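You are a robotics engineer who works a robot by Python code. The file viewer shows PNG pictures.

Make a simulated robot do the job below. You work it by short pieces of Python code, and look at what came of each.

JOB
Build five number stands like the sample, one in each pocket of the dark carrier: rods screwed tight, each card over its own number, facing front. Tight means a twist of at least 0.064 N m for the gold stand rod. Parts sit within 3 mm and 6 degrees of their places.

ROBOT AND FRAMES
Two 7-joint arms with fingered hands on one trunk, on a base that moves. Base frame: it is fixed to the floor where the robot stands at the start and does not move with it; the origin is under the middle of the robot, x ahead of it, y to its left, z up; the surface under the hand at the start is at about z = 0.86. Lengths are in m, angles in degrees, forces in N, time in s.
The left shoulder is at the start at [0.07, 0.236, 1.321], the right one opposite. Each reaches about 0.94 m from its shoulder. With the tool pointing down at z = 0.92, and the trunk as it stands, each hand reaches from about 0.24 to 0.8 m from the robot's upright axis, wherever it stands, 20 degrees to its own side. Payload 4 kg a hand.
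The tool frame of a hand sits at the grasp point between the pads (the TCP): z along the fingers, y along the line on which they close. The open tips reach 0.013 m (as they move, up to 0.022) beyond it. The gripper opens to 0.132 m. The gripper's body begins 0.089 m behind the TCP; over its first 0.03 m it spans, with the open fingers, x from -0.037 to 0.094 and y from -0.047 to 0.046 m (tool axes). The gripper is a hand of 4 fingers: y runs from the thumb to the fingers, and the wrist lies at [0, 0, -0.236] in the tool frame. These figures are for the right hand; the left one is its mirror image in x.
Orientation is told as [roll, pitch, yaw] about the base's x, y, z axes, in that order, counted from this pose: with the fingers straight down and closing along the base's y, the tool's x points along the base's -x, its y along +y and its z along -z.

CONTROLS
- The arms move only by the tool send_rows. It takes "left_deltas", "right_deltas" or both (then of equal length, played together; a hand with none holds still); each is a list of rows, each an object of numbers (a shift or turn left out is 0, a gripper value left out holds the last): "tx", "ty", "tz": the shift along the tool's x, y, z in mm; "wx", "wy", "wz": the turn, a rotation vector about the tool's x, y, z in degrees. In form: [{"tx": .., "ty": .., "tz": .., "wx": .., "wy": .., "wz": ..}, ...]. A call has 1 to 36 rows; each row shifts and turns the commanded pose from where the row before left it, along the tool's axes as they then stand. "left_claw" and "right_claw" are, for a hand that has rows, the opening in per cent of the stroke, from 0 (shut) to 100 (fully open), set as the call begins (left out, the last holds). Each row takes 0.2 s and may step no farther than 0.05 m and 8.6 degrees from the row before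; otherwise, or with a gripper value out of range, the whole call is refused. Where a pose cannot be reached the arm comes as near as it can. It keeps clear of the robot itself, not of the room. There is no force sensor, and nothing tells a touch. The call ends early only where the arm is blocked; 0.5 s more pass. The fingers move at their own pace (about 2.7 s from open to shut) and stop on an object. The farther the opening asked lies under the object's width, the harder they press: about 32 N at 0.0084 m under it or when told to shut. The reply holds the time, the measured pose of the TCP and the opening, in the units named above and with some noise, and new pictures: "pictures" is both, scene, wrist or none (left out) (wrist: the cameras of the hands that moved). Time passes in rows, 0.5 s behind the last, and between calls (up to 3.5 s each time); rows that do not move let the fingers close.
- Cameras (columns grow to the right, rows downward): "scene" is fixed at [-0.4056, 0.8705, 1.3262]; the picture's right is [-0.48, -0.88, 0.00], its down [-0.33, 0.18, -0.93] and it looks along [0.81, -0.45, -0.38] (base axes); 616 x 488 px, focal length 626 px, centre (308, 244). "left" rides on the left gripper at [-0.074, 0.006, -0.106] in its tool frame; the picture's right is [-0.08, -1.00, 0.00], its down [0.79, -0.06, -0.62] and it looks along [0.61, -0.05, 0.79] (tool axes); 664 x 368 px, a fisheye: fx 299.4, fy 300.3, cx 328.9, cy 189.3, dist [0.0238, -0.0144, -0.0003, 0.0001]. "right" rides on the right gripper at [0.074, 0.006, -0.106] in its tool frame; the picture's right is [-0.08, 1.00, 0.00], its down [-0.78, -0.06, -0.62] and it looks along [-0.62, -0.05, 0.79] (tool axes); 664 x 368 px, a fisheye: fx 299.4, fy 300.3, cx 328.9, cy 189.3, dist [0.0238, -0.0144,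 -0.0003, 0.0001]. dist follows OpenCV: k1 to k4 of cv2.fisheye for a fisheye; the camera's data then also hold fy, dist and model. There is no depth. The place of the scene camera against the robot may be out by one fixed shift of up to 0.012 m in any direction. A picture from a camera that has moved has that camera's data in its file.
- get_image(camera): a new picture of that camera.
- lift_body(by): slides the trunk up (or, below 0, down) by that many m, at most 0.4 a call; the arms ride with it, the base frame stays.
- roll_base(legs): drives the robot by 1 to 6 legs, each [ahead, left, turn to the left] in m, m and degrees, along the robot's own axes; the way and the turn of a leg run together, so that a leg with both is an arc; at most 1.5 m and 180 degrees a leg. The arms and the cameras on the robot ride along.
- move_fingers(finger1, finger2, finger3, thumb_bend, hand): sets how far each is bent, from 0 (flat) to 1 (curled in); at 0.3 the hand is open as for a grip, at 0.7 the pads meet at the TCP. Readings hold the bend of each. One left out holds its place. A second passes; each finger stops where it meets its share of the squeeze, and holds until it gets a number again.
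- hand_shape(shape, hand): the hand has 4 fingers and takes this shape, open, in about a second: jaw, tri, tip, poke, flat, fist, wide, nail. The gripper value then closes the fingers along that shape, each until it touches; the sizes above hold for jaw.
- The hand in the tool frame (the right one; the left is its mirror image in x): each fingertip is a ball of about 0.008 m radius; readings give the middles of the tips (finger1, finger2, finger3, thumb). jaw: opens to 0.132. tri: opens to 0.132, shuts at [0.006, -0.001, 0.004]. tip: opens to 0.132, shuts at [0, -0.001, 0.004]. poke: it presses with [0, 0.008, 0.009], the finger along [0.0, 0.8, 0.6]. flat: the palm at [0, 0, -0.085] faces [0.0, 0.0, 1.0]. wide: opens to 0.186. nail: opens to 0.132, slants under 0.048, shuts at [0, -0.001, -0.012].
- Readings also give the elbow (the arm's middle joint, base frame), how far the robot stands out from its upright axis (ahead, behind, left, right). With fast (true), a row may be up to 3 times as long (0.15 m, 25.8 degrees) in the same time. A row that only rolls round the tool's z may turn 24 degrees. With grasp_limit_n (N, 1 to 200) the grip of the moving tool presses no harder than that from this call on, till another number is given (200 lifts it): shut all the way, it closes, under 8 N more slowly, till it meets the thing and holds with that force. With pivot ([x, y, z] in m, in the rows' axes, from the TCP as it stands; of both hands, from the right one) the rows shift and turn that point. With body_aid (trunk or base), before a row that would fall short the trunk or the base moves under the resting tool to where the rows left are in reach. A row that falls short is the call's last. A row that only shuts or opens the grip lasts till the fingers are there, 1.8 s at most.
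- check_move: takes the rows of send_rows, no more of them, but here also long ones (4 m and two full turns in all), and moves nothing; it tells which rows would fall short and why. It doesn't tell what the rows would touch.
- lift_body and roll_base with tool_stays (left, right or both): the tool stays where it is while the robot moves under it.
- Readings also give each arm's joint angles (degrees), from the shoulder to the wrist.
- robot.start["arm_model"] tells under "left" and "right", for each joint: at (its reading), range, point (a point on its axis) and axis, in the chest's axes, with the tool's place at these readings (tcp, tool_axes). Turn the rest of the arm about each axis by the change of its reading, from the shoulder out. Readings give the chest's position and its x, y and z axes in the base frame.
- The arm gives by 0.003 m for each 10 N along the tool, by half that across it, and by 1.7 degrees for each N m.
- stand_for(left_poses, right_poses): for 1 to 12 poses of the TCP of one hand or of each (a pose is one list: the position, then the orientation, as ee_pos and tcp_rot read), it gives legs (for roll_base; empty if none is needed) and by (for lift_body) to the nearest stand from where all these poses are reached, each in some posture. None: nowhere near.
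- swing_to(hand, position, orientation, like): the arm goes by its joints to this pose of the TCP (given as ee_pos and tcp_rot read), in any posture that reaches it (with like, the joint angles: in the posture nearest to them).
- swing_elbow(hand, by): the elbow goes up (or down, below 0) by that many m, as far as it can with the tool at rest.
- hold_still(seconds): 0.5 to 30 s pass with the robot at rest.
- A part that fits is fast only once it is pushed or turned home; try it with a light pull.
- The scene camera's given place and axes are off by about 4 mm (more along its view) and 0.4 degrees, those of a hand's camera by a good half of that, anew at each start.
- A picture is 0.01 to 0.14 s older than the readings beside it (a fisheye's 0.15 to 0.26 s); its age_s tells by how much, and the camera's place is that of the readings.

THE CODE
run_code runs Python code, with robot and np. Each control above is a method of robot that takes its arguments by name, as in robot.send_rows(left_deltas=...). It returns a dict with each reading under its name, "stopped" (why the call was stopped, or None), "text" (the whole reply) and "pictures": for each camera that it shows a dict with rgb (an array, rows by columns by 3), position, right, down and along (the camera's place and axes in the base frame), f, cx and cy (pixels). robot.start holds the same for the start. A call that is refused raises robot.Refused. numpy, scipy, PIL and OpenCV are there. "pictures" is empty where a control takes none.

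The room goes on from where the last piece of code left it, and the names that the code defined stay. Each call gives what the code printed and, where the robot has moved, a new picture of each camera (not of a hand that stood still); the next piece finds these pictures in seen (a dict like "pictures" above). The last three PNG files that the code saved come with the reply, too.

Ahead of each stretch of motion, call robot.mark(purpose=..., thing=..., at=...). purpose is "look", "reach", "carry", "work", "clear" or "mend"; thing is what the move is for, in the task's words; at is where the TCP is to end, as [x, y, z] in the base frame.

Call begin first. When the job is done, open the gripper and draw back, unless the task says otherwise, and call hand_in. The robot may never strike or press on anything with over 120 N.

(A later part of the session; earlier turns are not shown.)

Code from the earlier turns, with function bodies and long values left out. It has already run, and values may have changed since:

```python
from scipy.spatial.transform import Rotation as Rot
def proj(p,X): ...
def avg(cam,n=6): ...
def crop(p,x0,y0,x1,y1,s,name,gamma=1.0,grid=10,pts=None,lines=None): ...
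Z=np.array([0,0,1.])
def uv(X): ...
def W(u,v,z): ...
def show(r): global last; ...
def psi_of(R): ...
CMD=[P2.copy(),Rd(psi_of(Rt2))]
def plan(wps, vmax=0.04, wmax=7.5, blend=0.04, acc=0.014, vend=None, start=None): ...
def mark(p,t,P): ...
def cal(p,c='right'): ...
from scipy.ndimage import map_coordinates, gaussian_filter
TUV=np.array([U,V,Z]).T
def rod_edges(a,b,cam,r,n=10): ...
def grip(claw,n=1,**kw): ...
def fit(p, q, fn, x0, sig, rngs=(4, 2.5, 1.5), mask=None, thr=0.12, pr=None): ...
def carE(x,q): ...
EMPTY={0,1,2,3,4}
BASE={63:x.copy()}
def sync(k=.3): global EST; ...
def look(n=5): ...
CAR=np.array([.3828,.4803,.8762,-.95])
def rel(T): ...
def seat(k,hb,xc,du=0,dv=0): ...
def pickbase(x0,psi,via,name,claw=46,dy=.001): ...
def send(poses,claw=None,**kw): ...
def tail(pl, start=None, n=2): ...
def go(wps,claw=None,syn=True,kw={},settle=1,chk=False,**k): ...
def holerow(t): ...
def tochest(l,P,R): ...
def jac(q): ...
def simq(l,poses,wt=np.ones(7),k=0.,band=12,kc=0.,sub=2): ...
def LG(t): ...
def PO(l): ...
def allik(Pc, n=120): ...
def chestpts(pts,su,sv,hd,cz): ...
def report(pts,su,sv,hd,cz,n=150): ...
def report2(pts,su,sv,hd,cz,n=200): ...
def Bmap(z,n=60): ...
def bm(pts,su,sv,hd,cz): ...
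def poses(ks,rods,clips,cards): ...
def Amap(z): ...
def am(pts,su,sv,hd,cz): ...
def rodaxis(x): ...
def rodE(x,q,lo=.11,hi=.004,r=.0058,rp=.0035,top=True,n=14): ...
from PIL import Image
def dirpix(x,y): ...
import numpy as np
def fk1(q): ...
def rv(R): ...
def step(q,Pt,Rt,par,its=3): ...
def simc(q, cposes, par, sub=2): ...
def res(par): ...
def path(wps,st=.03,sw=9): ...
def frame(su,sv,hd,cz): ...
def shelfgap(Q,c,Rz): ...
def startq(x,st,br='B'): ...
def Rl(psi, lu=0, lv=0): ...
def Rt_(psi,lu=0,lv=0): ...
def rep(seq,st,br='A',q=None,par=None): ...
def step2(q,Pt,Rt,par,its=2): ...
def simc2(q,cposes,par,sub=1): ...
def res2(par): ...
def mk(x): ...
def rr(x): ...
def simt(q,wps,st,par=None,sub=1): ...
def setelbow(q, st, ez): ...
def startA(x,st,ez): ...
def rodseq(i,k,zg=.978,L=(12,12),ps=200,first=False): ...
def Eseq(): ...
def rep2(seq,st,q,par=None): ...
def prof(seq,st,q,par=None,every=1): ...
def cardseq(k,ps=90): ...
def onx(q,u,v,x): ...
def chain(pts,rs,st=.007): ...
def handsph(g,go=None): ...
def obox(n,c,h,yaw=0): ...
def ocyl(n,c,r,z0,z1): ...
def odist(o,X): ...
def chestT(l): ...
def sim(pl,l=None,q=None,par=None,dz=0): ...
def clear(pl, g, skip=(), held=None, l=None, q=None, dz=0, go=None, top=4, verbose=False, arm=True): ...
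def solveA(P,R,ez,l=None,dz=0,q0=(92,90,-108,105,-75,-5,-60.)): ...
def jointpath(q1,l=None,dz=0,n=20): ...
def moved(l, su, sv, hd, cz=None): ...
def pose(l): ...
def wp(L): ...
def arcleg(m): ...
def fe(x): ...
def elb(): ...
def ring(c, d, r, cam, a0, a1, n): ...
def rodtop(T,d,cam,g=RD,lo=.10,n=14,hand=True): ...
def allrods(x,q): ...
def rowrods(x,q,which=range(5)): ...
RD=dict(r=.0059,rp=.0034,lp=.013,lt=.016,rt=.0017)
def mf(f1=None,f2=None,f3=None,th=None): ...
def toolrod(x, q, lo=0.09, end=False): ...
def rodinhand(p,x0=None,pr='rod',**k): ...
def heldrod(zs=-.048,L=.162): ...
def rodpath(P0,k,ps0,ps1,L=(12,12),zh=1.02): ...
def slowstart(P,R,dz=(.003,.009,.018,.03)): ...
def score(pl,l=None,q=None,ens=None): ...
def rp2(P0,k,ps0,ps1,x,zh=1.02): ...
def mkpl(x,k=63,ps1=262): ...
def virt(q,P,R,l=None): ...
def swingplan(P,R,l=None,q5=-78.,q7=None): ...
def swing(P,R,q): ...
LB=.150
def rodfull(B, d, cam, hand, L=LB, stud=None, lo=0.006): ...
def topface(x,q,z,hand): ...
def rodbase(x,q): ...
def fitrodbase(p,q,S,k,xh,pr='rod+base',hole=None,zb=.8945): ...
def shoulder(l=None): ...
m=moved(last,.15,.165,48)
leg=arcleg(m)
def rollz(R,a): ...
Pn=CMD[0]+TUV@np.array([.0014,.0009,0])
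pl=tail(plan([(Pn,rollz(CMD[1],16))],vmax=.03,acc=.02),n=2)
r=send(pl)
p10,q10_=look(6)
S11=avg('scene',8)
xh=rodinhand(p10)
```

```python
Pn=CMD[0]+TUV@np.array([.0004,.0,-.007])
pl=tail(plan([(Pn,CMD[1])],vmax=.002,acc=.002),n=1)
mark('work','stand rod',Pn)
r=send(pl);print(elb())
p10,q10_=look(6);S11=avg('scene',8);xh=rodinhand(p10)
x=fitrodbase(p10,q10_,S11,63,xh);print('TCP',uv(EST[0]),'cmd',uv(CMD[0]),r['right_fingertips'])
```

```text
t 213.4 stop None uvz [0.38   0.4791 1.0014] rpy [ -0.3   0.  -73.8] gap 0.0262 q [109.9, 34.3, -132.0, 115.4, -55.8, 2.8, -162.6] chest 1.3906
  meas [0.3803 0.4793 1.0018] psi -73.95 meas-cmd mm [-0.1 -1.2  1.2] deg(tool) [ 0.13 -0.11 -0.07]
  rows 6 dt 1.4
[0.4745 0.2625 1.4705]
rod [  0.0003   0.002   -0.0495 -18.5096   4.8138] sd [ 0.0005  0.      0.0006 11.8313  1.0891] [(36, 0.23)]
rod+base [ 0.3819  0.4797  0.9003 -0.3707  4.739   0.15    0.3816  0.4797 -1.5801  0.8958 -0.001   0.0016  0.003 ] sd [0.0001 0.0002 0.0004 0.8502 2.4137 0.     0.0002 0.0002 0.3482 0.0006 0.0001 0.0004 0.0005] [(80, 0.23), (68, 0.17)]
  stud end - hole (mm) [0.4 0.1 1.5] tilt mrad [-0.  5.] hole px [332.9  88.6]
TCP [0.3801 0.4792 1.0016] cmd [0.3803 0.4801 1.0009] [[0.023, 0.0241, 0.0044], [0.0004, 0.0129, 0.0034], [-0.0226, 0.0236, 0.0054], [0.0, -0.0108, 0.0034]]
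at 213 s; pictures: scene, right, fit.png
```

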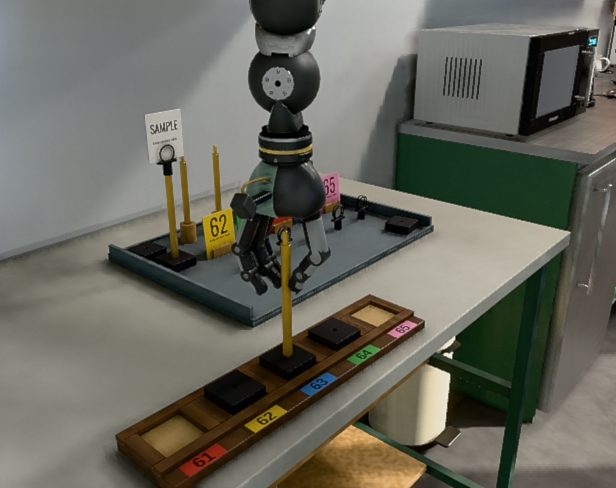

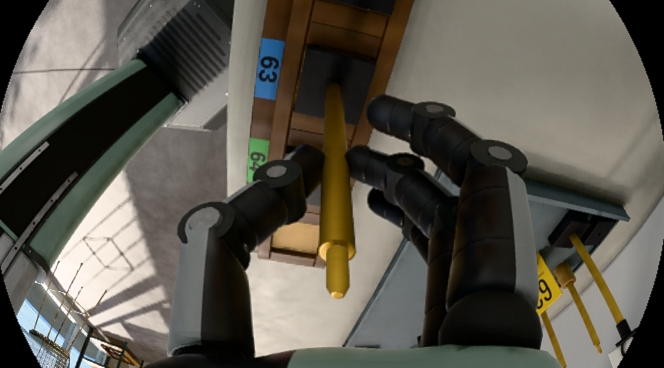

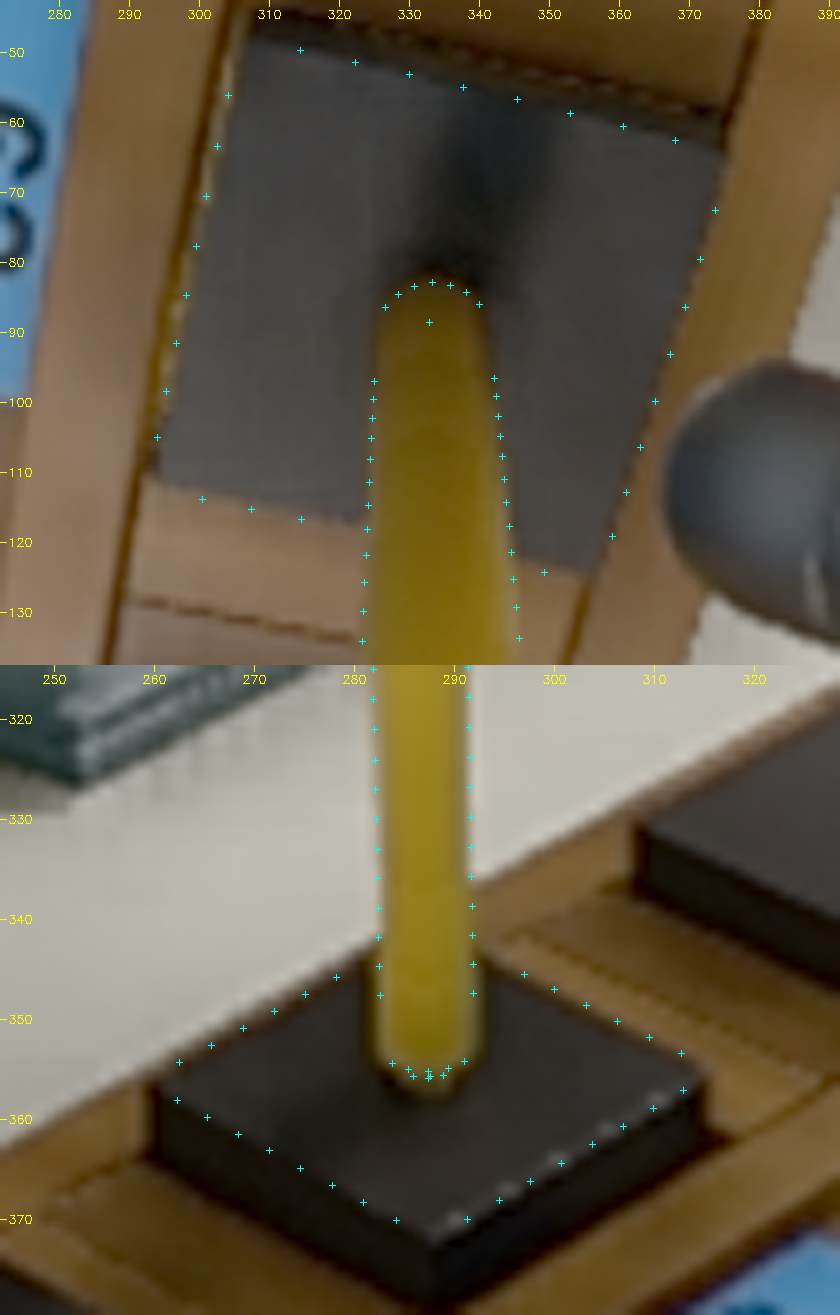

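```python
def strokerows(total,dz,vmax=23.,first=(8,16),lastr=(14,6)):
    s=np.sign(total);t=abs(total)-sum(first)-sum(lastr);n=int(np.ceil(t/vmax));a=np.r_[first,np.full(n,t/n),lastr]
    return [dict(wz=round(float(s*x),3),tz=round(float(1000*dz*x/abs(total)),4)) for x in a]
rows=strokerows(310,.002)
for kw in [dict(pivot=[.0007,.002,0.0045]),dict(pivot=[.0007,.002,0.0045],fast=True)]:
    try: print(kw,robot.check_move(right_deltas=rows,**kw)['text'])
    except Exception as e: print(kw,'ERR',e)
```

```text
{'pivot': [0.0007, 0.002, 0.0045]} every row is in reach
right fingertips at the last pose, as now bent (base frame): [[0.176, 0.605, 0.995], [0.198, 0.593, 0.995], [0.222, 0.602, 0.994], [0.196, 0.57, 0.995]]
{'pivot': [0.0007, 0.002, 0.0045], 'fast': True} every row is in reach
right fingertips at the last pose, as now bent (base frame): [[0.176, 0.605, 0.995], [0.198, 0.593, 0.995], [0.222, 0.602, 0.994], [0.196, 0.57, 0.995]]
at 213 s; pictures: scene
```

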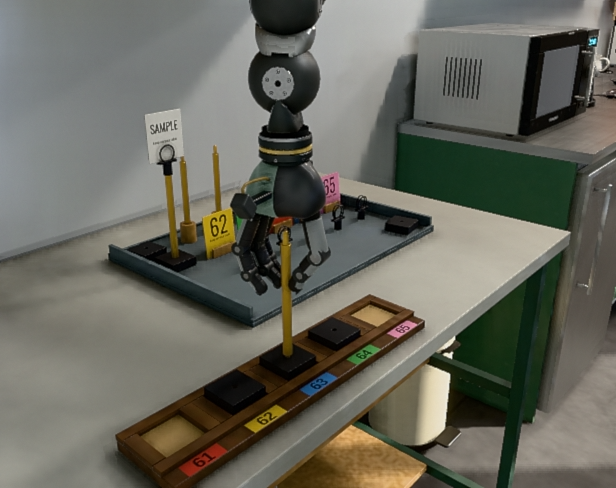

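```python
def stroke(total,dz,piv,**k):
    rows=strokerows(total,dz,**k);piv=np.array([piv[0],piv[1],0.]);t0=last['clock']
    try: r=robot.send_rows(right_deltas=rows,pivot=[float(x) for x in piv])
    except robot.Refused as e:
        print('refused:',e);r=robot.send_rows(right_deltas=rows,pivot=[float(x) for x in piv],fast=True)
    Rn=rollz(CMD[1],total);CMD[0]=CMD[0]+CMD[1]@piv-Rn@piv+CMD[1][:,2]*dz;CMD[1]=Rn
    show(r);print('  rows',len(rows),'dt',round(r['clock']-t0,1),'elbow',elb(),'cmd',uv(CMD[0]),round(psi_of(CMD[1]),1))
    if r['stopped'] or 'short' in r['text']: print(r['text'])
    return r
def rodscene(S,k,x0=None,pr='scene rod'):
    # rod's lower shoulder against the base top, scene camera alone
    qs=cal(S,'scene');b=BASE[k]
    xb,_=fit(S,qs,lambda x,q:topface(x,q,.8945,False)[np.r_[0:3,13:32]],b[:3],[.003,.003,3],rngs=(2.5,1.5,1.5))
    def f(x,q):
        d=TUV@np.array([x[1]/1000*.75,x[1]/1000*.66,1.]);B=W(xb[0]+.75*x[2],xb[1]+.66*x[2],.8945+x[0]);cam=np.array(q['position'])
        return np.vstack([rod_edges(B+d*.004,B+d*.07,cam,RD['r'],16),ring(B,d,RD['r'],cam,-50,50,9)])
    best=None
    xr_,sd=fit(S,qs,f,[x0 if x0 is not None else .004,0,0],[.004,30,.002],rngs=(3,2,1.5))
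    print(pr,'base',np.round(xb,4),'gap mm',round(1000*xr_[0],2),'lean mrad',round(xr_[1]),'off mm',round(1000*xr_[2],1));return xb,xr_
BASE[63][:3]=[.3820,.4797,-1.5]
rodscene(S11,63)
mark('work','stand rod',CMD[0]-[0,0,.004])
r=stroke(150,.0015,(.0007,.002))
p11,q11_=look(5);S12=avg('scene',8);xh=rodinhand(p11);rodscene(S12,63)
a=crop(S11,250,320,325,380,8,None,gamma=.6);b=crop(S12,250,320,325,380,8,None,gamma=.6);Image.fromarray(np.hstack([a,b])).save('cmp.png')
```

```text
scene rod base [ 0.3812  0.481  -1.1735] gap mm 4.28 lean mrad 3 off mm 0.7
t 215.5 stop None uvz [0.3836 0.4804 1.0009] rpy [  0.2   0.1 135.5] gap 0.0256 q [97.1, 40.1, -114.4, 112.8, -69.7, -2.4, -16.6] chest 1.3926
  rows 9 dt 2.1 elbow [0.4888 0.2389 1.4155] cmd [0.3829 0.4833 0.9994] 136.0
rod [ 0.0013  0.0024 -0.0498  9.0785 -4.9533] sd [0.0004 0.     0.0003 9.2539 0.8406] [(38, 0.17)]
scene rod base [ 0.381   0.481  -1.8206] gap mm 4.04 lean mrad -2 off mm 0.9
at 215 s; pictures: scene, right, cmp.png
```

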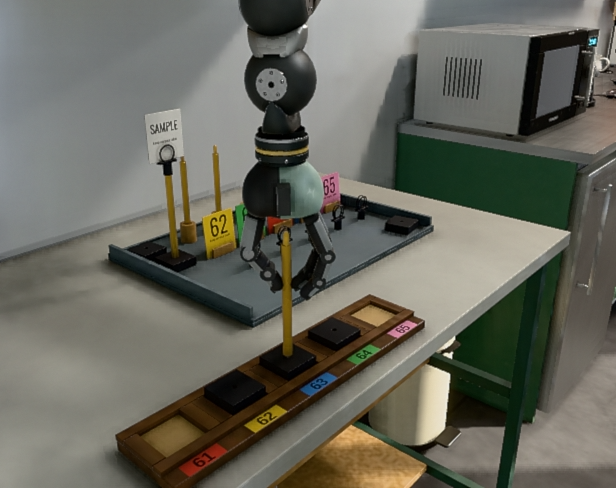

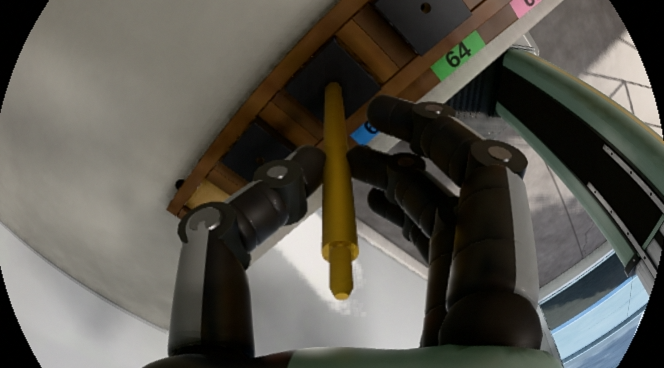

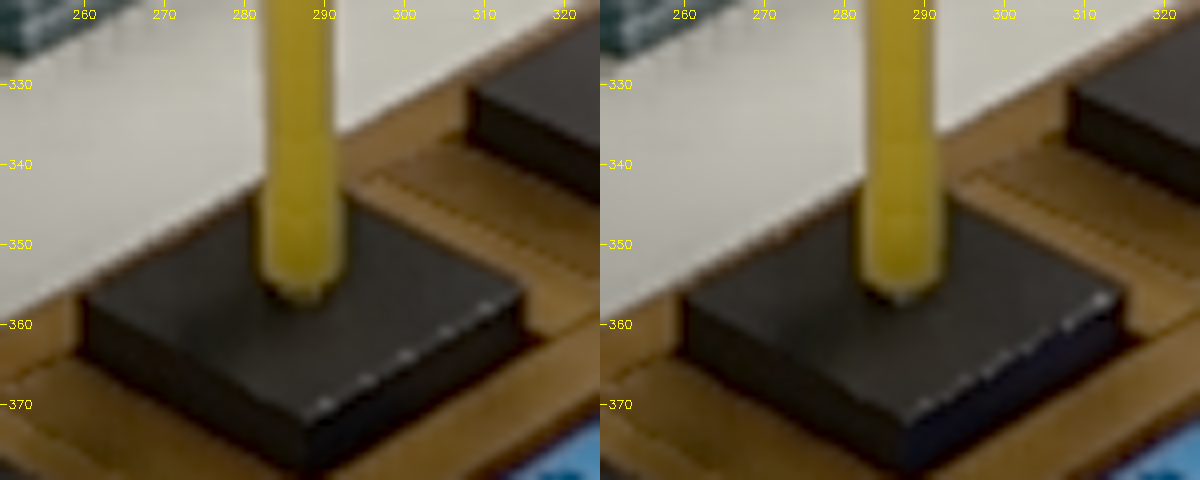

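```python
r=stroke(170,.0004,(.0007,.0022))
p11,q11_=look(5);S13=avg('scene',12);xh=rodinhand(p11);rodscene(S13,63)
print(r['right_fingertips'])
a=crop(S12,250,320,325,380,8,None,gamma=.6);b=crop(S13,250,320,325,380,8,None,gamma=.6);Image.fromarray(np.hstack([a,b])).save('cmp.png')
```

```text
t 217.8 stop None uvz [0.3817 0.4793 0.9993] rpy [ -0.3   0.  -34.4] gap 0.0342 q [92.4, 41.9, -108.1, 113.1, -74.1, -4.6, 152.3] chest 1.3916
  rows 10 dt 2.3 elbow [0.4919 0.2315 1.3966] cmd [0.3814 0.4786 0.9995] -34.2
rod [ 0.0006 -0.0064 -0.0497 -1.0203 64.39  ] sd [0.0004 0.0001 0.0002 7.5548 2.1018] [(42, 0.15)]
scene rod base [ 0.3818  0.4795 -7.0029] gap mm 4.05 lean mrad -56 off mm 0.1
[[0.023, 0.0241, 0.0044], [-0.0009, 0.0055, 0.0011], [-0.0226, 0.0236, 0.0054], [0.0, -0.0187, 0.0033]]
at 218 s; pictures: scene, right, cmp.png
```

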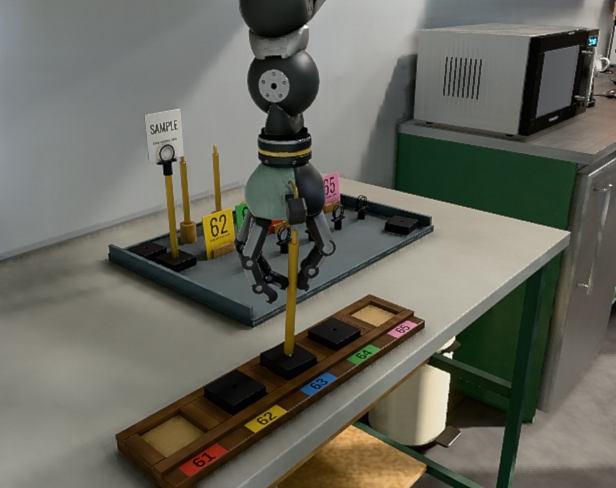

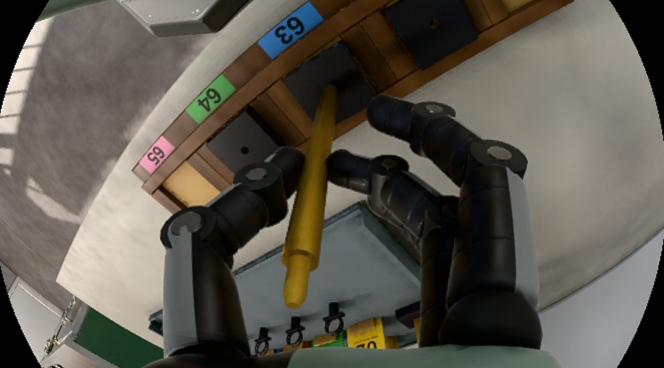

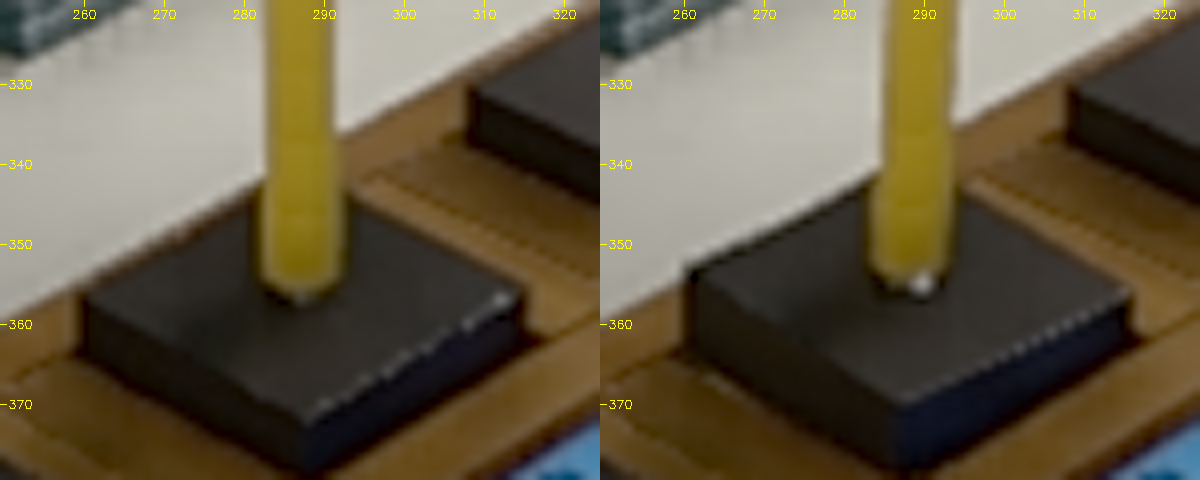

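```python
print(last['right_bend'])
r=grip(21,n=1);print(r['right_fingertips'],r['right_bend'])
p11,q11_=look(5);S14=avg('scene',12);xh=rodinhand(p11);rodscene(S14,63)
a=crop(S13,250,320,325,380,8,None,gamma=.6);b=crop(S14,250,320,325,380,8,None,gamma=.6);Image.fromarray(np.hstack([a,b])).save('cmp.png')
```

```text
[0.6, 0.72, 0.6, 0.65]
t 219.1 stop None uvz [0.3818 0.4792 0.9997] rpy [ -0.2   0.  -34.1] gap 0.0243 q [92.5, 41.9, -108.1, 113.1, -74.2, -4.5, 152.1] chest 1.3916
  meas [0.3827 0.4789 0.9998] psi -34.14 meas-cmd mm [ 1.1 -0.   0.5] deg(tool) [ 0.01 -0.09 -0.09]
  rows 1 dt 1.3
[[0.023, 0.0241, 0.0044], [0.0007, 0.009, 0.0012], [-0.0226, 0.0236, 0.0054], [0.0001, -0.0224, 0.0037]] [0.6, 0.71, 0.6, 0.63]
rod [-0.0003 -0.0045 -0.0489 -3.951  39.7541] sd [0.0004 0.0001 0.0003 9.3133 2.0396] [(48, 0.13)]
scene rod base [ 0.3818  0.4798 -5.9029] gap mm 4.32 lean mrad -41 off mm 0.2
at 219 s; pictures: scene, right, cmp.png
```

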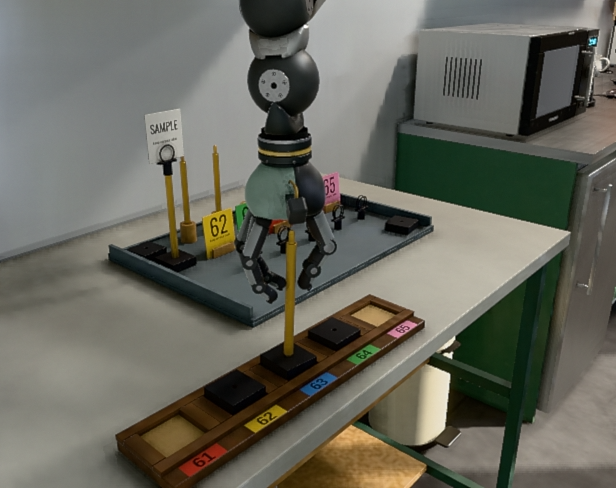

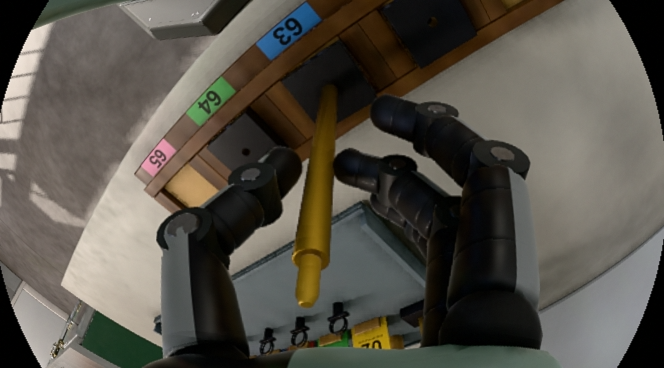

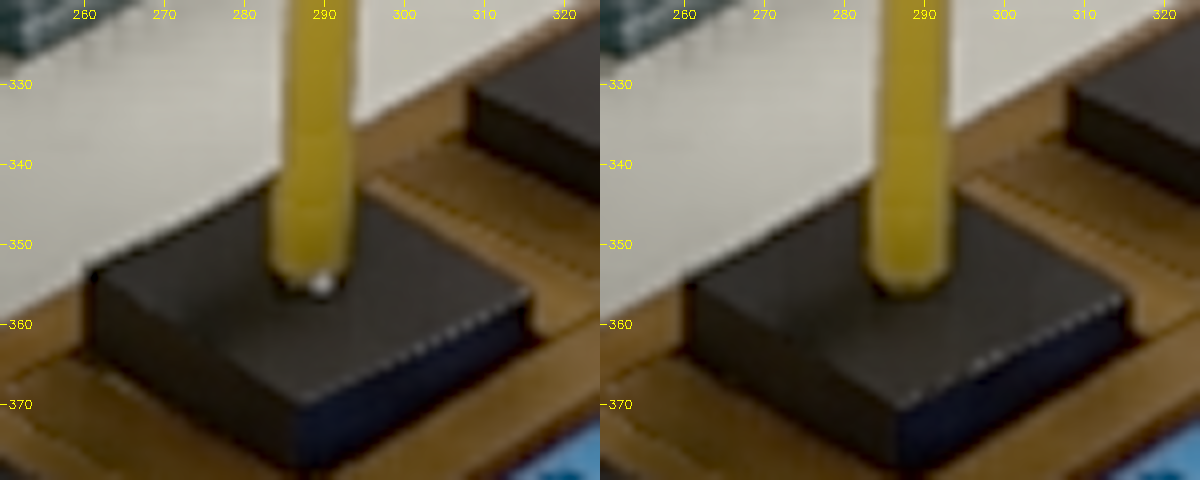

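```python
r=mf(.61,.62,.61,.63)
p11,q11_=look(5);S14=avg('scene',12);xh=rodinhand(p11);rodscene(S14,63)
a=crop(S13,250,320,325,380,8,None,gamma=.6);b=crop(S14,250,320,325,380,8,None,gamma=.6);Image.fromarray(np.hstack([a,b])).save('cmp.png')
```

```text
t 220.2 stop None uvz [0.3816 0.479  0.9997] rpy [ -0.2   0.  -34.1] gap 0.0342 q [92.5, 41.9, -108.1, 113.1, -74.2, -4.5, 152.1] chest 1.3916
  tips [[23.9, 22.1, 5.7], [0.1, 21.2, 3.5], [-22.9, 21.9, 4.9], [-0.7, -20.7, 3.0]] [0.61, 0.62, 0.61, 0.63] fingers dt 1.1
rod [ 0.0007 -0.0002 -0.0479 -3.8631  1.4976] sd [0.0003 0.     0.0003 8.5653 0.9017] [(56, 0.17)]
scene rod base [ 0.3805  0.4805 -2.5868] gap mm 2.76 lean mrad -1 off mm 0.7
at 220 s; pictures: scene, right, cmp.png
```

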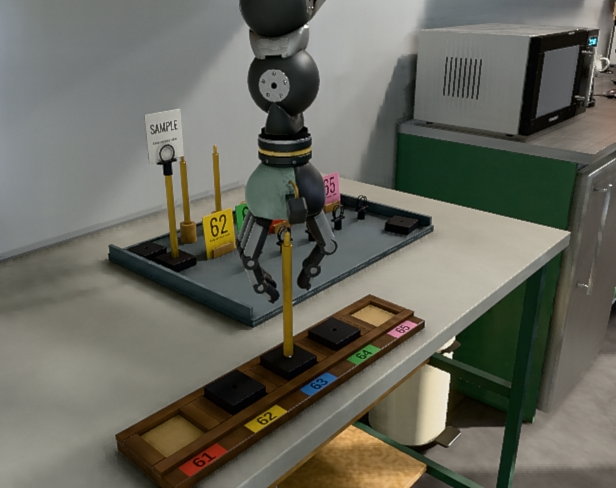

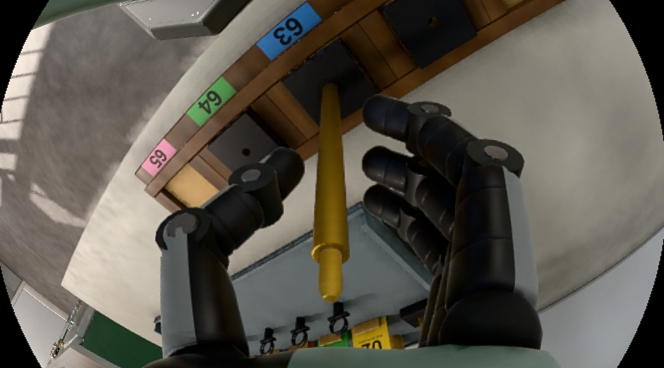

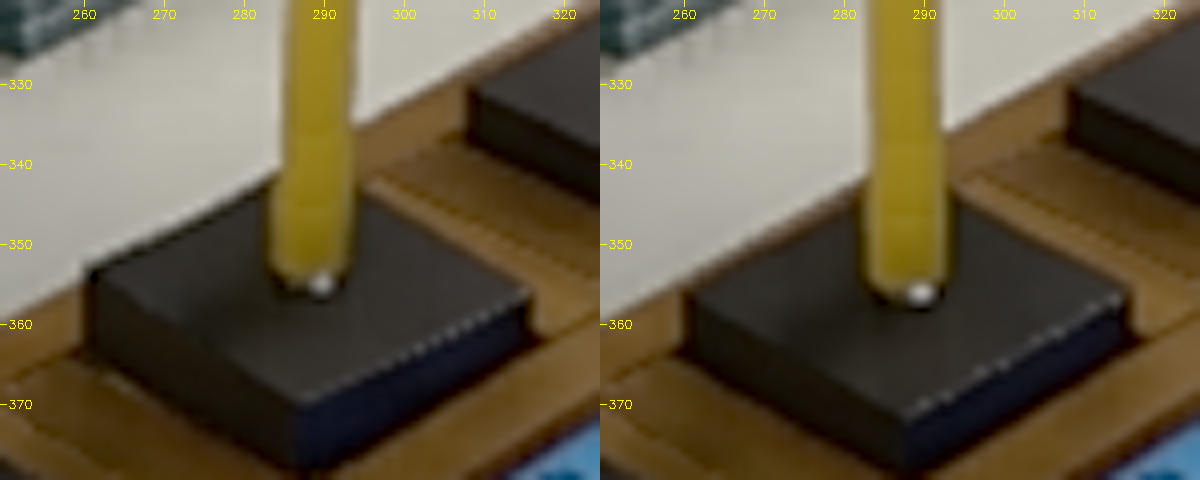

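```python
def stroke(total,dz,piv,kw={},**k):
    rows=strokerows(total,dz,**k);piv=np.array([piv[0],piv[1],0.]);t0=last['clock']
    r=robot.send_rows(right_deltas=rows,pivot=[float(x) for x in piv],**kw)
    Rn=rollz(CMD[1],total);CMD[0]=CMD[0]+CMD[1]@piv-Rn@piv+CMD[1][:,2]*dz;CMD[1]=Rn
    show(r);print('  rows',len(rows),'dt',round(r['clock']-t0,1),'elbow',elb(),'cmd',uv(CMD[0]),round(psi_of(CMD[1]),1),'tips',np.round(1000*np.array(r['right_fingertips'])[[1,3]],1).tolist())
    if r['stopped'] or 'short' in r['text']: print(r['text'])
    return r
r=stroke(-305,.0005,(.0003,-.0001),kw=dict(grasp_limit_n=18),vmax=24,first=(12,),lastr=(14,5))
p11,q11_=look(5);xh=rodinhand(p11)
if abs(xh[0])<.002 and abs(xh[1])<.002:
    r=mf(None,.76,None,.70)
    p11,q11_=look(5);S15=avg('scene',8);xh=rodinhand(p11);rodscene(S15,63,.003)
```

```text
t 223.6 stop None uvz [0.3811 0.4789 1.0001] rpy [ -0.1  -0.3 -89. ] gap 0.0342 q [106.0, 36.8, -126.5, 114.9, -60.6, 0.9, -148.9] chest 1.3893
  rows 15 dt 3.4 elbow [0.481  0.2515 1.4538] cmd [0.3817 0.4787 0.9991] -89.2 tips [[0.5, 20.6, 5.4], [-0.7, -20.7, 3.0]]
rod [ 0.0004  0.0003 -0.049  -3.8989  5.2505] sd [ 0.0004  0.      0.0003 10.0438  1.0767] [(54, 0.28)]
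t 224.7 stop None uvz [0.3805 0.4786 1.0003] rpy [ -0.2  -0.3 -89.1] gap 0.0242 q [106.0, 36.8, -126.5, 114.9, -60.5, 1.0, -148.8] chest 1.3893
  tips [[23.9, 22.1, 5.7], [0.6, 14.9, 3.6], [-22.6, 22.7, 5.1], [-0.8, -8.5, 3.8]] [0.61, 0.66, 0.61, 0.7] fingers dt 1.1
rod [  0.0006   0.0023  -0.0486  -2.373  -10.7945] sd [ 0.0005  0.      0.0004 10.1858  0.9046] [(41, 0.28)]
scene rod base [ 0.382   0.4799 -1.5835] gap mm 2.97 lean mrad 12 off mm 0.5
at 225 s; pictures: scene, right
```

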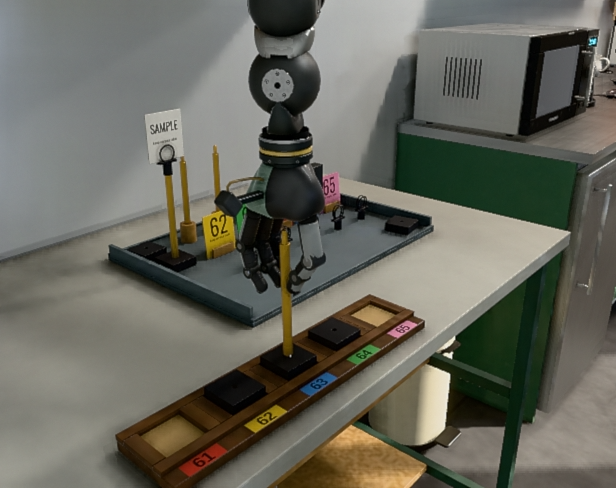

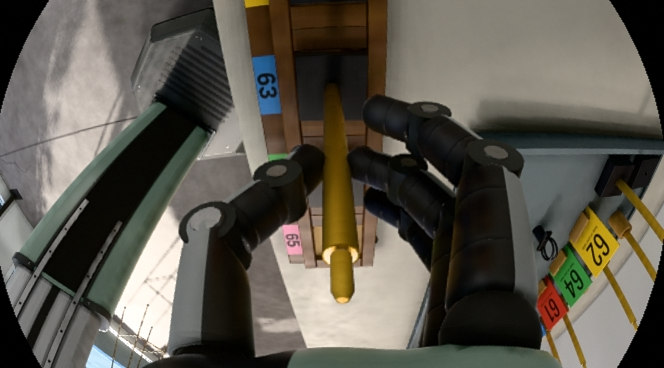

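```python
def pinchy():
    t=np.array(last['right_fingertips']);return (t[1,1]+t[3,1])/2+.0003
def stroke(total,dz,piv,kw={},shift=None,**k):
    rows=strokerows(total,dz,**k);piv=np.array([piv[0],piv[1],0.]);t0=last['clock']
    if shift is not None:
        rows[0].update(tx=round(1000*shift[0],3),ty=round(1000*shift[1],3));CMD[0]=CMD[0]+CMD[1]@[shift[0],shift[1],0]
    r=robot.send_rows(right_deltas=rows,pivot=[float(x) for x in piv],**kw)
    Rn=rollz(CMD[1],total);CMD[0]=CMD[0]+CMD[1]@piv-Rn@piv+CMD[1][:,2]*dz;CMD[1]=Rn
    show(r);print('  rows',len(rows),'dt',round(r['clock']-t0,1),'elbow',elb(),'cmd',uv(CMD[0]),round(psi_of(CMD[1]),1),'tips',np.round(1000*np.array(r['right_fingertips'])[[1,3]],1).tolist())
    if r['stopped'] or 'short' in r['text']: print(r['text'])
    return r
y=pinchy();print(y)
r=stroke(305,.002,(.0005,y),shift=(0,-(y-.0003)))
p11,q11_=look(5);S16=avg('scene',10);xh=rodinhand(p11);rodscene(S16,63,.002)
a=crop(S14,250,320,325,380,8,None,gamma=.6);b=crop(S16,250,320,325,380,8,None,gamma=.6);Image.fromarray(np.hstack([a,b])).save('cmp.png')
```

```text
0.0034999999999999996
t 228.3 stop None uvz [0.3796 0.476  0.9985] rpy [ -0.2   0.  -34.1] gap 0.0236 q [94.3, 41.8, -110.7, 114.0, -72.3, -4.1, 152.9] chest 1.3913
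  rows 16 dt 3.6 elbow [0.4879 0.2279 1.4008] cmd [0.3795 0.476  0.9975] -34.1 tips [[0.3, 15.6, 4.0], [0.4, -7.8, 3.9]]
rod [ 0.0008  0.004  -0.049  -3.1526 -2.7683] sd [0.0004 0.     0.0003 8.4492 0.7974] [(40, 0.21)]
scene rod base [ 0.3808  0.4805 -2.1739] gap mm 2.85 lean mrad 1 off mm 0.9
at 228 s; pictures: scene, right, cmp.png
```

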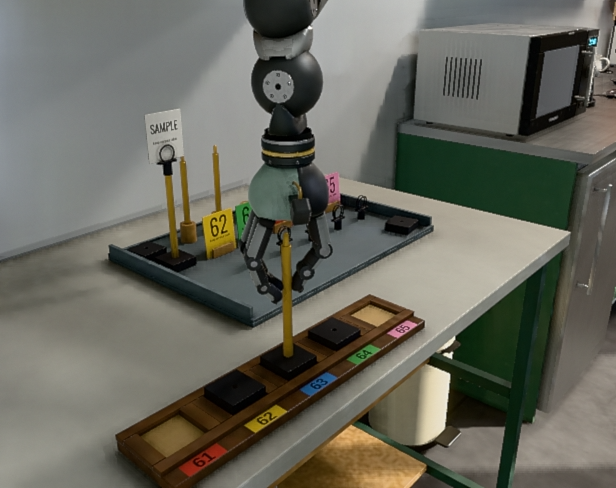

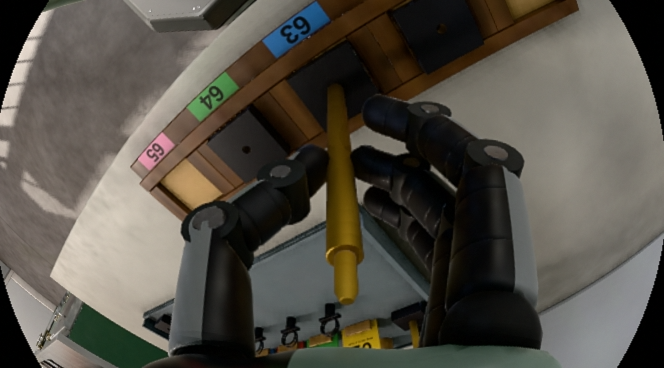

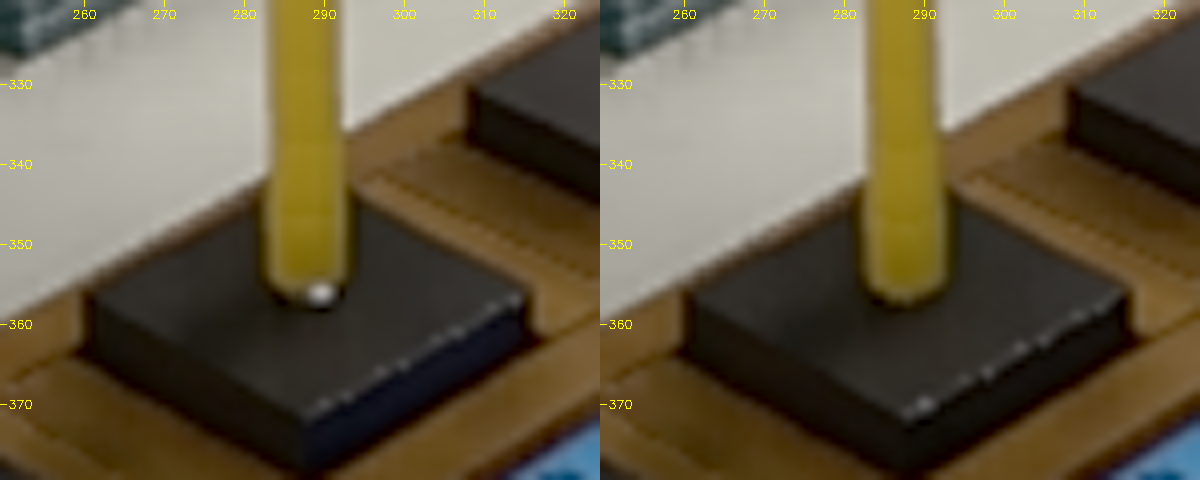

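```python
ims_=[crop(S,272,218,302,262,10,None,gamma=.7) for S in(S11,S12,S14,S15,S16)]
Image.fromarray(np.hstack(ims_)).save('cmp.png')
def profile(S,c,r0,r1,w=2):
    im=S['frgb'];return (im[r0:r1,c-w:c+w+1,0]+im[r0:r1,c-w:c+w+1,1]-2*im[r0:r1,c-w:c+w+1,2]).mean(1),im[r0:r1,c-w:c+w+1,0].mean(1)
for S in(S11,S12,S14,S15,S16):
    print(np.round(profile(S,287,351,361)[0]).astype(int),np.round(profile(S,285,351,361,0)[1]).astype(int))
```

```text
[131 126 119 104  80  50  26  13   9   8] [79 76 75 72 50 29  8  4  6  8]
[133 128 121 108  80  44  17   9   8   9] [81 77 75 73 61 29  4  4  7  9]
[138 132 124 108  77  41  15   9   9   9] [85 83 80 77 64 27  4  4  6  8]
[130 123 112  93  65  31   9   9   9  10] [81 78 77 72 42 12  5  6  9 10]
[138 132 127 120 104  76  39  12  10   9] [85 82 79 76 72 42 12  5  6  9]
at 228 s; pictures: cmp.png
```

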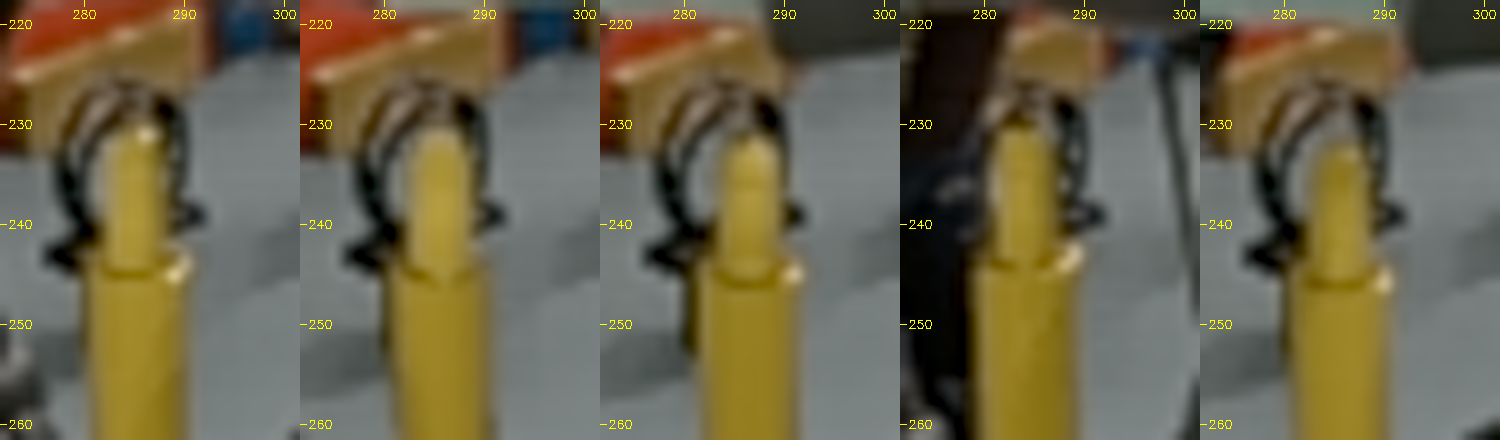

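```python
def rodheight(S,k,pr=True):
    # upper shoulder and tip of the free-standing rod in the scene picture, against the base top
    qs=cal(S,'scene');cam=np.array(qs['position']);b=BASE[k]
    xb,_=fit(S,qs,lambda x,q:topface(x,q,.8945,False)[np.r_[0:3,13:32]],b[:3],[.003,.003,3],rngs=(2.5,1.5,1.5))
    im=S['frgb'];ye=im[...,0]+im[...,1]-2*im[...,2]
    T=W(xb[0],xb[1],.8945+LB+.016);c=proj(qs,T);sc=(proj(qs,T-[0,0,.001])-c)[1]
    cs=int(round(c[0]));rows=np.arange(int(c[1])+3,int(c[1])+8);w=np.clip(ye[rows][:,cs-5:cs+6].mean(0)-60,0,None);cc=(w*np.arange(cs-5,cs+6)).sum()/w.sum()
    rr_=np.arange(c[1]-7,c[1]+6,.1);pf=np.mean([map_coordinates(ye,[rr_,np.full_like(rr_,cc+o)],order=1) for o in(-.7,0,.7)],0)
    hi=np.median(pf[-25:]);j=len(pf)-1
    while j>0 and pf[j]>.55*hi: j-=1
    B=W(xb[0],xb[1],.8945);cb=proj(qs,ring(B,Z,RD['r'],cam,0,0,1)[0,:3]);sb=(proj(qs,B-[0,0,.001])-proj(qs,B))[1]
    r2=np.arange(cb[1]-9,cb[1]+3,.1);p2=np.mean([map_coordinates(ye,[r2,np.full_like(r2,cb[0]+o)],order=1) for o in(-1,0,1)],0);h2=np.median(p2[:20]);j2=np.argmax(p2<.5*h2)
    if pr: print('  base',np.round(xb,4),'tip row',round(rr_[j],2),'-> gap',round((c[1]-rr_[j])/sc,2),'| foot row',round(r2[j2],2),'-> gap',round((cb[1]-r2[j2])/sb,2),'col off',round(cc-c[0],1))
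    return xb,rr_[j],r2[j2]
for S in(S11,S12,S14,S16): rodheight(S,63)
YS,YP=.0018,.004
def release(): return mf(None,.62,None,.645)
def pinch(): return mf(None,.76,None,.70)
def rewind(k,to=-163,dz=0):
    p,q=look(4);xh=rodinhand(p);S=avg('scene',10);rodheight(S,k);SS.append(S)
    assert abs(xh[0])<.004 and abs(xh[1]-.003)<.004
    dy=float(xh[1]-YS);dx=float(xh[0])*.5
    tot=to-last['right_joint angles'][6]
    return stroke(tot-4,dz,(xh[0]-dx,YS),shift=(dx,dy),vmax=24,first=(8,),lastr=(14,5))
def turn(k,to=163,dz=.0009):
    y=pinchy();assert abs(y-YP)<.003,y
    y=(y+YP)/2
    return stroke(to-last['right_joint angles'][6]+3,dz,(0.0003,y),shift=(0,-(y-YS)),vmax=24,first=(8,),lastr=(14,5))
SS=[]
release();rewind(63);p,q=look(4);xh=rodinhand(p)
if abs(xh[0])<.002 and abs(xh[1]-YS)<.0015:
    pinch();turn(63);release();p,q=look(4);xh=rodinhand(p);S=avg('scene',10);rodheight(S,63)
```

```text
base [ 0.3812  0.481  -1.1735] tip row 230.56 -> gap 4.52 | foot row 355.59 -> gap 4.15 col off -1.0
  base [ 0.381   0.481  -1.8206] tip row 231.42 -> gap 3.52 | foot row 355.37 -> gap 4.6 col off -0.6
  base [ 0.3805  0.4805 -2.5868] tip row 231.71 -> gap 3.14 | foot row 354.96 -> gap 5.19 col off -0.3
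  base [ 0.3808  0.4805 -2.1739] tip row 232.53 -> gap 2.01 | foot row 356.25 -> gap 3.12 col off -1.1
t 229.2 stop None uvz [0.38   0.4761 0.998 ] rpy [ -0.2   0.  -34. ] gap 0.0326 q [94.2, 41.8, -110.8, 113.9, -72.3, -4.2, 152.7] chest 1.3914
  tips [[23.9, 22.1, 5.7], [0.3, 20.6, 5.0], [-22.6, 22.7, 5.1], [0.6, -19.1, 2.4]] [0.61, 0.62, 0.61, 0.64] fingers dt 0.9
rod [ 0.0013  0.0029 -0.0491 -2.2723  0.6946] sd [0.0004 0.     0.0003 8.4267 0.7803] [(58, 0.17)]
  base [ 0.3805  0.4806 -2.5347] tip row 232.52 -> gap 2.13 | foot row 356.17 -> gap 3.41 col off -0.2
t 232.9 stop None uvz [0.3794 0.4784 0.9987] rpy [  0.    0.  -74.3] gap 0.0326 q [109.3, 34.6, -131.4, 115.8, -56.4, 1.9, -162.0] chest 1.3882
  rows 16 dt 3.7 elbow [0.4741 0.2601 1.4663] cmd [0.3787 0.478  0.9975] -74.4 tips [[0.3, 20.6, 5.0], [0.6, -19.1, 2.4]]
rod [ 0.0003  0.0023 -0.0483 -7.0905  0.1877] sd [0.0004 0.     0.0003 8.5955 0.8523] [(57, 0.21)]
t 234.0 stop None uvz [0.3789 0.478  0.999 ] rpy [ -0.1  -0.1 -74.3] gap 0.0241 q [109.3, 34.6, -131.4, 115.8, -56.4, 2.0, -161.9] chest 1.3882
  tips [[23.9, 22.1, 5.7], [-0.1, 14.8, 3.8], [-22.6, 22.7, 5.1], [-0.2, -9.4, 4.1]] [0.61, 0.66, 0.61, 0.7] fingers dt 1.1
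t 237.6 stop None uvz [0.379  0.4748 0.9972] rpy [ -0.2   0.  -42.4] gap 0.0232 q [92.9, 42.0, -109.1, 114.1, -73.5, -4.9, 161.2] chest 1.3906
  rows 16 dt 3.6 elbow [0.4902 0.2324 1.3955] cmd [0.3784 0.4761 0.997 ] -42.3 tips [[-0.3, 16.1, 4.7], [0.2, -7.5, 3.6]]
t 238.6 stop None uvz [0.3776 0.4756 0.9959] rpy [ -0.2  -0.1 -42.3] gap 0.0331 q [92.8, 41.9, -109.1, 114.0, -73.4, -4.9, 161.2] chest 1.3906
  tips [[23.9, 22.1, 5.7], [-0.1, 21.3, 5.1], [-22.6, 22.7, 5.1], [-0.3, -20.3, 2.5]] [0.61, 0.62, 0.61, 0.64] fingers dt 1.0
rod [ 0.      0.0047 -0.0493 -0.3276  1.7035] sd [0.0004 0.     0.0003 8.3342 0.7542] [(51, 0.19)]
  base [ 0.3805  0.4805 -2.5372] tip row 233.02 -> gap 1.51 | foot row 356.67 -> gap 2.67 col off -0.2
at 239 s; pictures: scene, right
```

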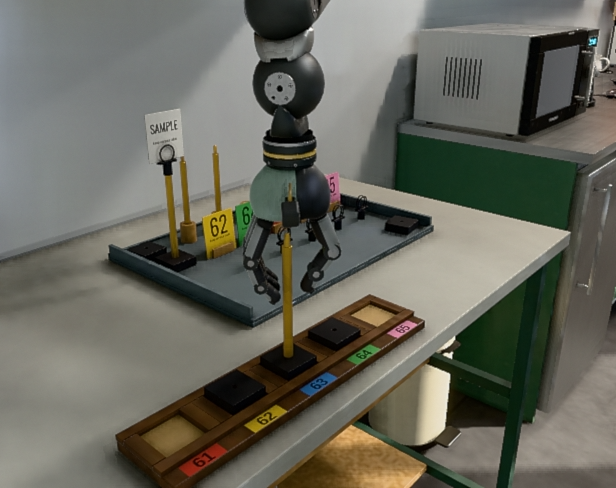

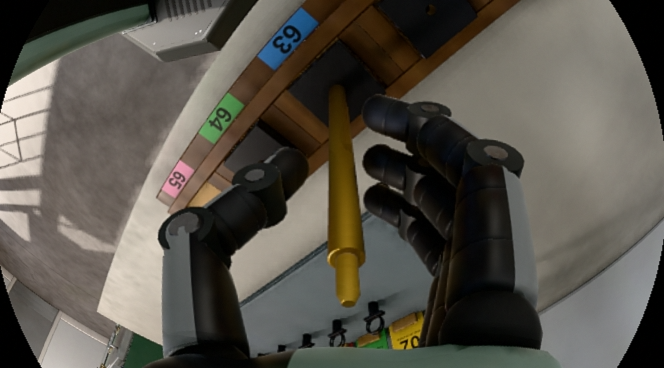

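```python
def cycle(k,dz=.0008):
    rewind(k);p,q=look(4);xh=rodinhand(p)
    assert abs(xh[0])<.002 and abs(xh[1]-YS)<.0018
    pinch();turn(k,dz=dz);pa=avg('right',6);Sa=avg('scene',8);release();p,q=look(6);xh=rodinhand(p);S=avg('scene',12);rodheight(S,k);return pa,p,Sa,S
def rewind(k,to=-163,dz=0):
    p,q=look(4);xh=rodinhand(p,pr=None)
    assert abs(xh[0])<.004 and abs(xh[1]-.003)<.004
    dy=float(xh[1]-YS);dx=float(xh[0])*.5
    tot=to-last['right_joint angles'][6]
    return stroke(tot-4,dz,(xh[0]-dx,YS),shift=(dx,dy),vmax=24,first=(8,),lastr=(14,5))
c4=cycle(63)
```

```text
t 242.2 stop None uvz [0.3797 0.4788 0.9961] rpy [ -0.1   0.  -74.3] gap 0.0331 q [106.7, 35.6, -129.1, 114.8, -58.0, 0.8, -163.3] chest 1.3934
  rows 16 dt 3.6 elbow [0.4789 0.2593 1.459 ] cmd [0.3796 0.479  0.9968] -74.1 tips [[-0.1, 21.3, 5.1], [0.6, -20.2, 3.2]]
rod [ 0.0008  0.0013 -0.0495 -2.7032  3.3247] sd [0.0004 0.     0.0002 8.1886 0.8773] [(55, 0.16)]
t 243.4 stop None uvz [0.3791 0.4785 0.9961] rpy [ -0.2   0.  -74.3] gap 0.0238 q [106.6, 35.6, -129.0, 114.8, -58.0, 0.9, -163.2] chest 1.3934
  tips [[23.9, 22.1, 5.7], [0.0, 14.6, 3.3], [-22.6, 22.7, 5.1], [0.3, -9.8, 3.4]] [0.61, 0.66, 0.61, 0.7] fingers dt 1.2
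t 247.1 stop None uvz [0.3793 0.4762 0.9966] rpy [ -0.   -0.1 -43.3] gap 0.0233 q [90.9, 42.3, -106.7, 113.4, -74.8, -5.9, 161.3] chest 1.3912
  rows 16 dt 3.7 elbow [0.4911 0.2313 1.3864] cmd [0.3791 0.4771 0.9959] -43.4 tips [[0.4, 15.3, 2.6], [0.2, -7.6, 3.5]]
t 248.1 stop None uvz [0.3801 0.4757 0.9947] rpy [  0.   -0.1 -43.2] gap 0.0335 q [90.8, 42.3, -106.8, 113.5, -74.8, -5.9, 161.2] chest 1.3912
  tips [[23.9, 22.1, 5.7], [-0.2, 21.2, 5.1], [-22.6, 22.7, 5.1], [0.1, -20.0, 3.2]] [0.61, 0.62, 0.61, 0.63] fingers dt 1.0
rod [ 0.001   0.0026 -0.0501 -5.2366 -1.3815] sd [0.0003 0.     0.0002 7.5984 0.7321] [(57, 0.16)]
  base [ 0.3805  0.4805 -2.4947] tip row 233.72 -> gap 0.63 | foot row 357.07 -> gap 2.08 col off -0.3
at 248 s; pictures: scene
```

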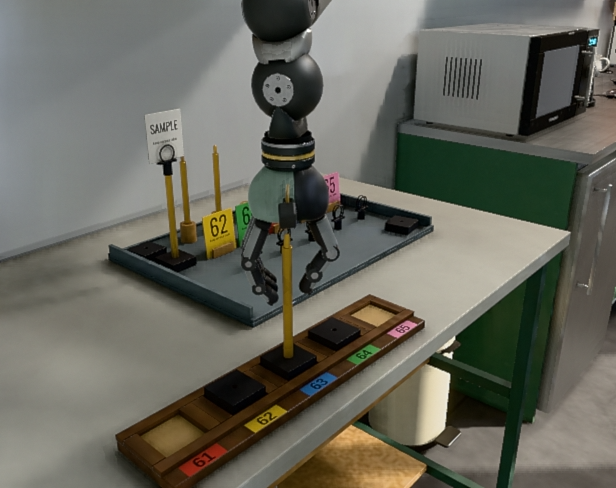

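```python
def basehand(p,q,k,pr=True):
    # base top face and carrier as seen from the hand
    b=BASE[k];P,R=EST
    def f(x,q):
        E=topface(x,q,x[3],True)[:32];pr_=proj(q,E[:,:3]);E[(np.abs(pr_[:,0]-337)<17)&(pr_[:,1]>88),:3]=np.array(q['position'])-q['along'];return E
    E0=f(np.r_[b[:3],.8945],q);keep=((E0[:,:3]-q['position'])@q['along'])>0
    xb,_=fit(p,q,lambda x,q:topface(x,q,x[3],True)[:32][keep],np.r_[b[:3],.8945],[.003,.003,3,.002],rngs=(2.5,1.5,1.5))
    xc,_=fit(p,q,carE,CAR,[.003,.003,.002,1],rngs=(3,2,1.5))
    if pr: print('  hand: base',np.round(xb,4),'carrier',np.round(xc,4),'hand psi - carrier',round(psi_of(R)-xc[3],2),'base - carrier',round(xb[2]-xc[3],2))
    return xb,xc
print(EMPTY);BASE[63][:3]=[.3815,.4797,-2.5]
rewind(63);p,q=look(4);xh=rodinhand(p);basehand(p,q,63)
assert abs(xh[0])<.002 and abs(xh[1]-YS)<.0018
pinch();y=(pinchy()+YP)/2
stroke(130,.0005,(.0003,y),shift=(0,-(y-YS)),first=(8,),lastr=(14,5));p,q=look(5);xh=rodinhand(p);basehand(p,q,63);S=avg('scene',10);rodheight(S,63)
```

```text
{0, 4}
t 251.6 stop None uvz [0.3789 0.4796 0.9956] rpy [ -0.   -0.1 -75. ] gap 0.0334 q [106.5, 35.8, -128.3, 115.1, -58.8, 0.7, -162.4] chest 1.391
  rows 16 dt 3.5 elbow [0.4799 0.2564 1.4554] cmd [0.3788 0.4784 0.9956] -75.1 tips [[0.2, 20.9, 5.5], [0.1, -20.0, 3.2]]
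rod [ 0.0004  0.0024 -0.0496  2.4476  0.9713] sd [0.0003 0.     0.0002 7.6711 0.7571] [(58, 0.15)]
  hand: base [ 0.3809  0.4787 -1.0482  0.8943] carrier [0.3809 0.4781 0.8765 0.186 ] hand psi - carrier -75.2 base - carrier -1.23
t 252.7 stop None uvz [0.3792 0.4778 0.997 ] rpy [  0.    0.  -75.1] gap 0.0243 q [106.5, 35.9, -128.3, 115.1, -58.8, 0.8, -162.2] chest 1.391
  tips [[23.9, 22.1, 5.7], [0.2, 14.7, 2.7], [-22.6, 22.7, 5.1], [0.3, -8.9, 4.0]] [0.61, 0.66, 0.61, 0.7] fingers dt 1.1
t 254.7 stop None uvz [0.3822 0.4816 0.9958] rpy [  0.1  -0.1 154.5] gap 0.0232 q [97.1, 39.9, -115.3, 112.9, -68.7, -2.9, -35.4] chest 1.3915
  rows 8 dt 2.0 elbow [0.4879 0.243  1.4144] cmd [0.3817 0.4827 0.9952] 154.9 tips [[0.2, 16.2, 3.8], [0.3, -8.9, 4.0]]
rod [ 0.0008  0.0042 -0.0492 11.1719 -9.2821] sd [0.0004 0.     0.0003 8.5119 0.7589] [(43, 0.15)]
  hand: base [ 0.3807  0.4788 -4.8972  0.8948] carrier [ 0.3832  0.4801  0.875  -1.1206] hand psi - carrier 155.56 base - carrier -3.78
  base [ 0.3804  0.4803 -2.6519] tip row 234.28 -> gap -0.13 | foot row 357.11 -> gap 1.93 col off 1.0
at 255 s; pictures: scene, right
```

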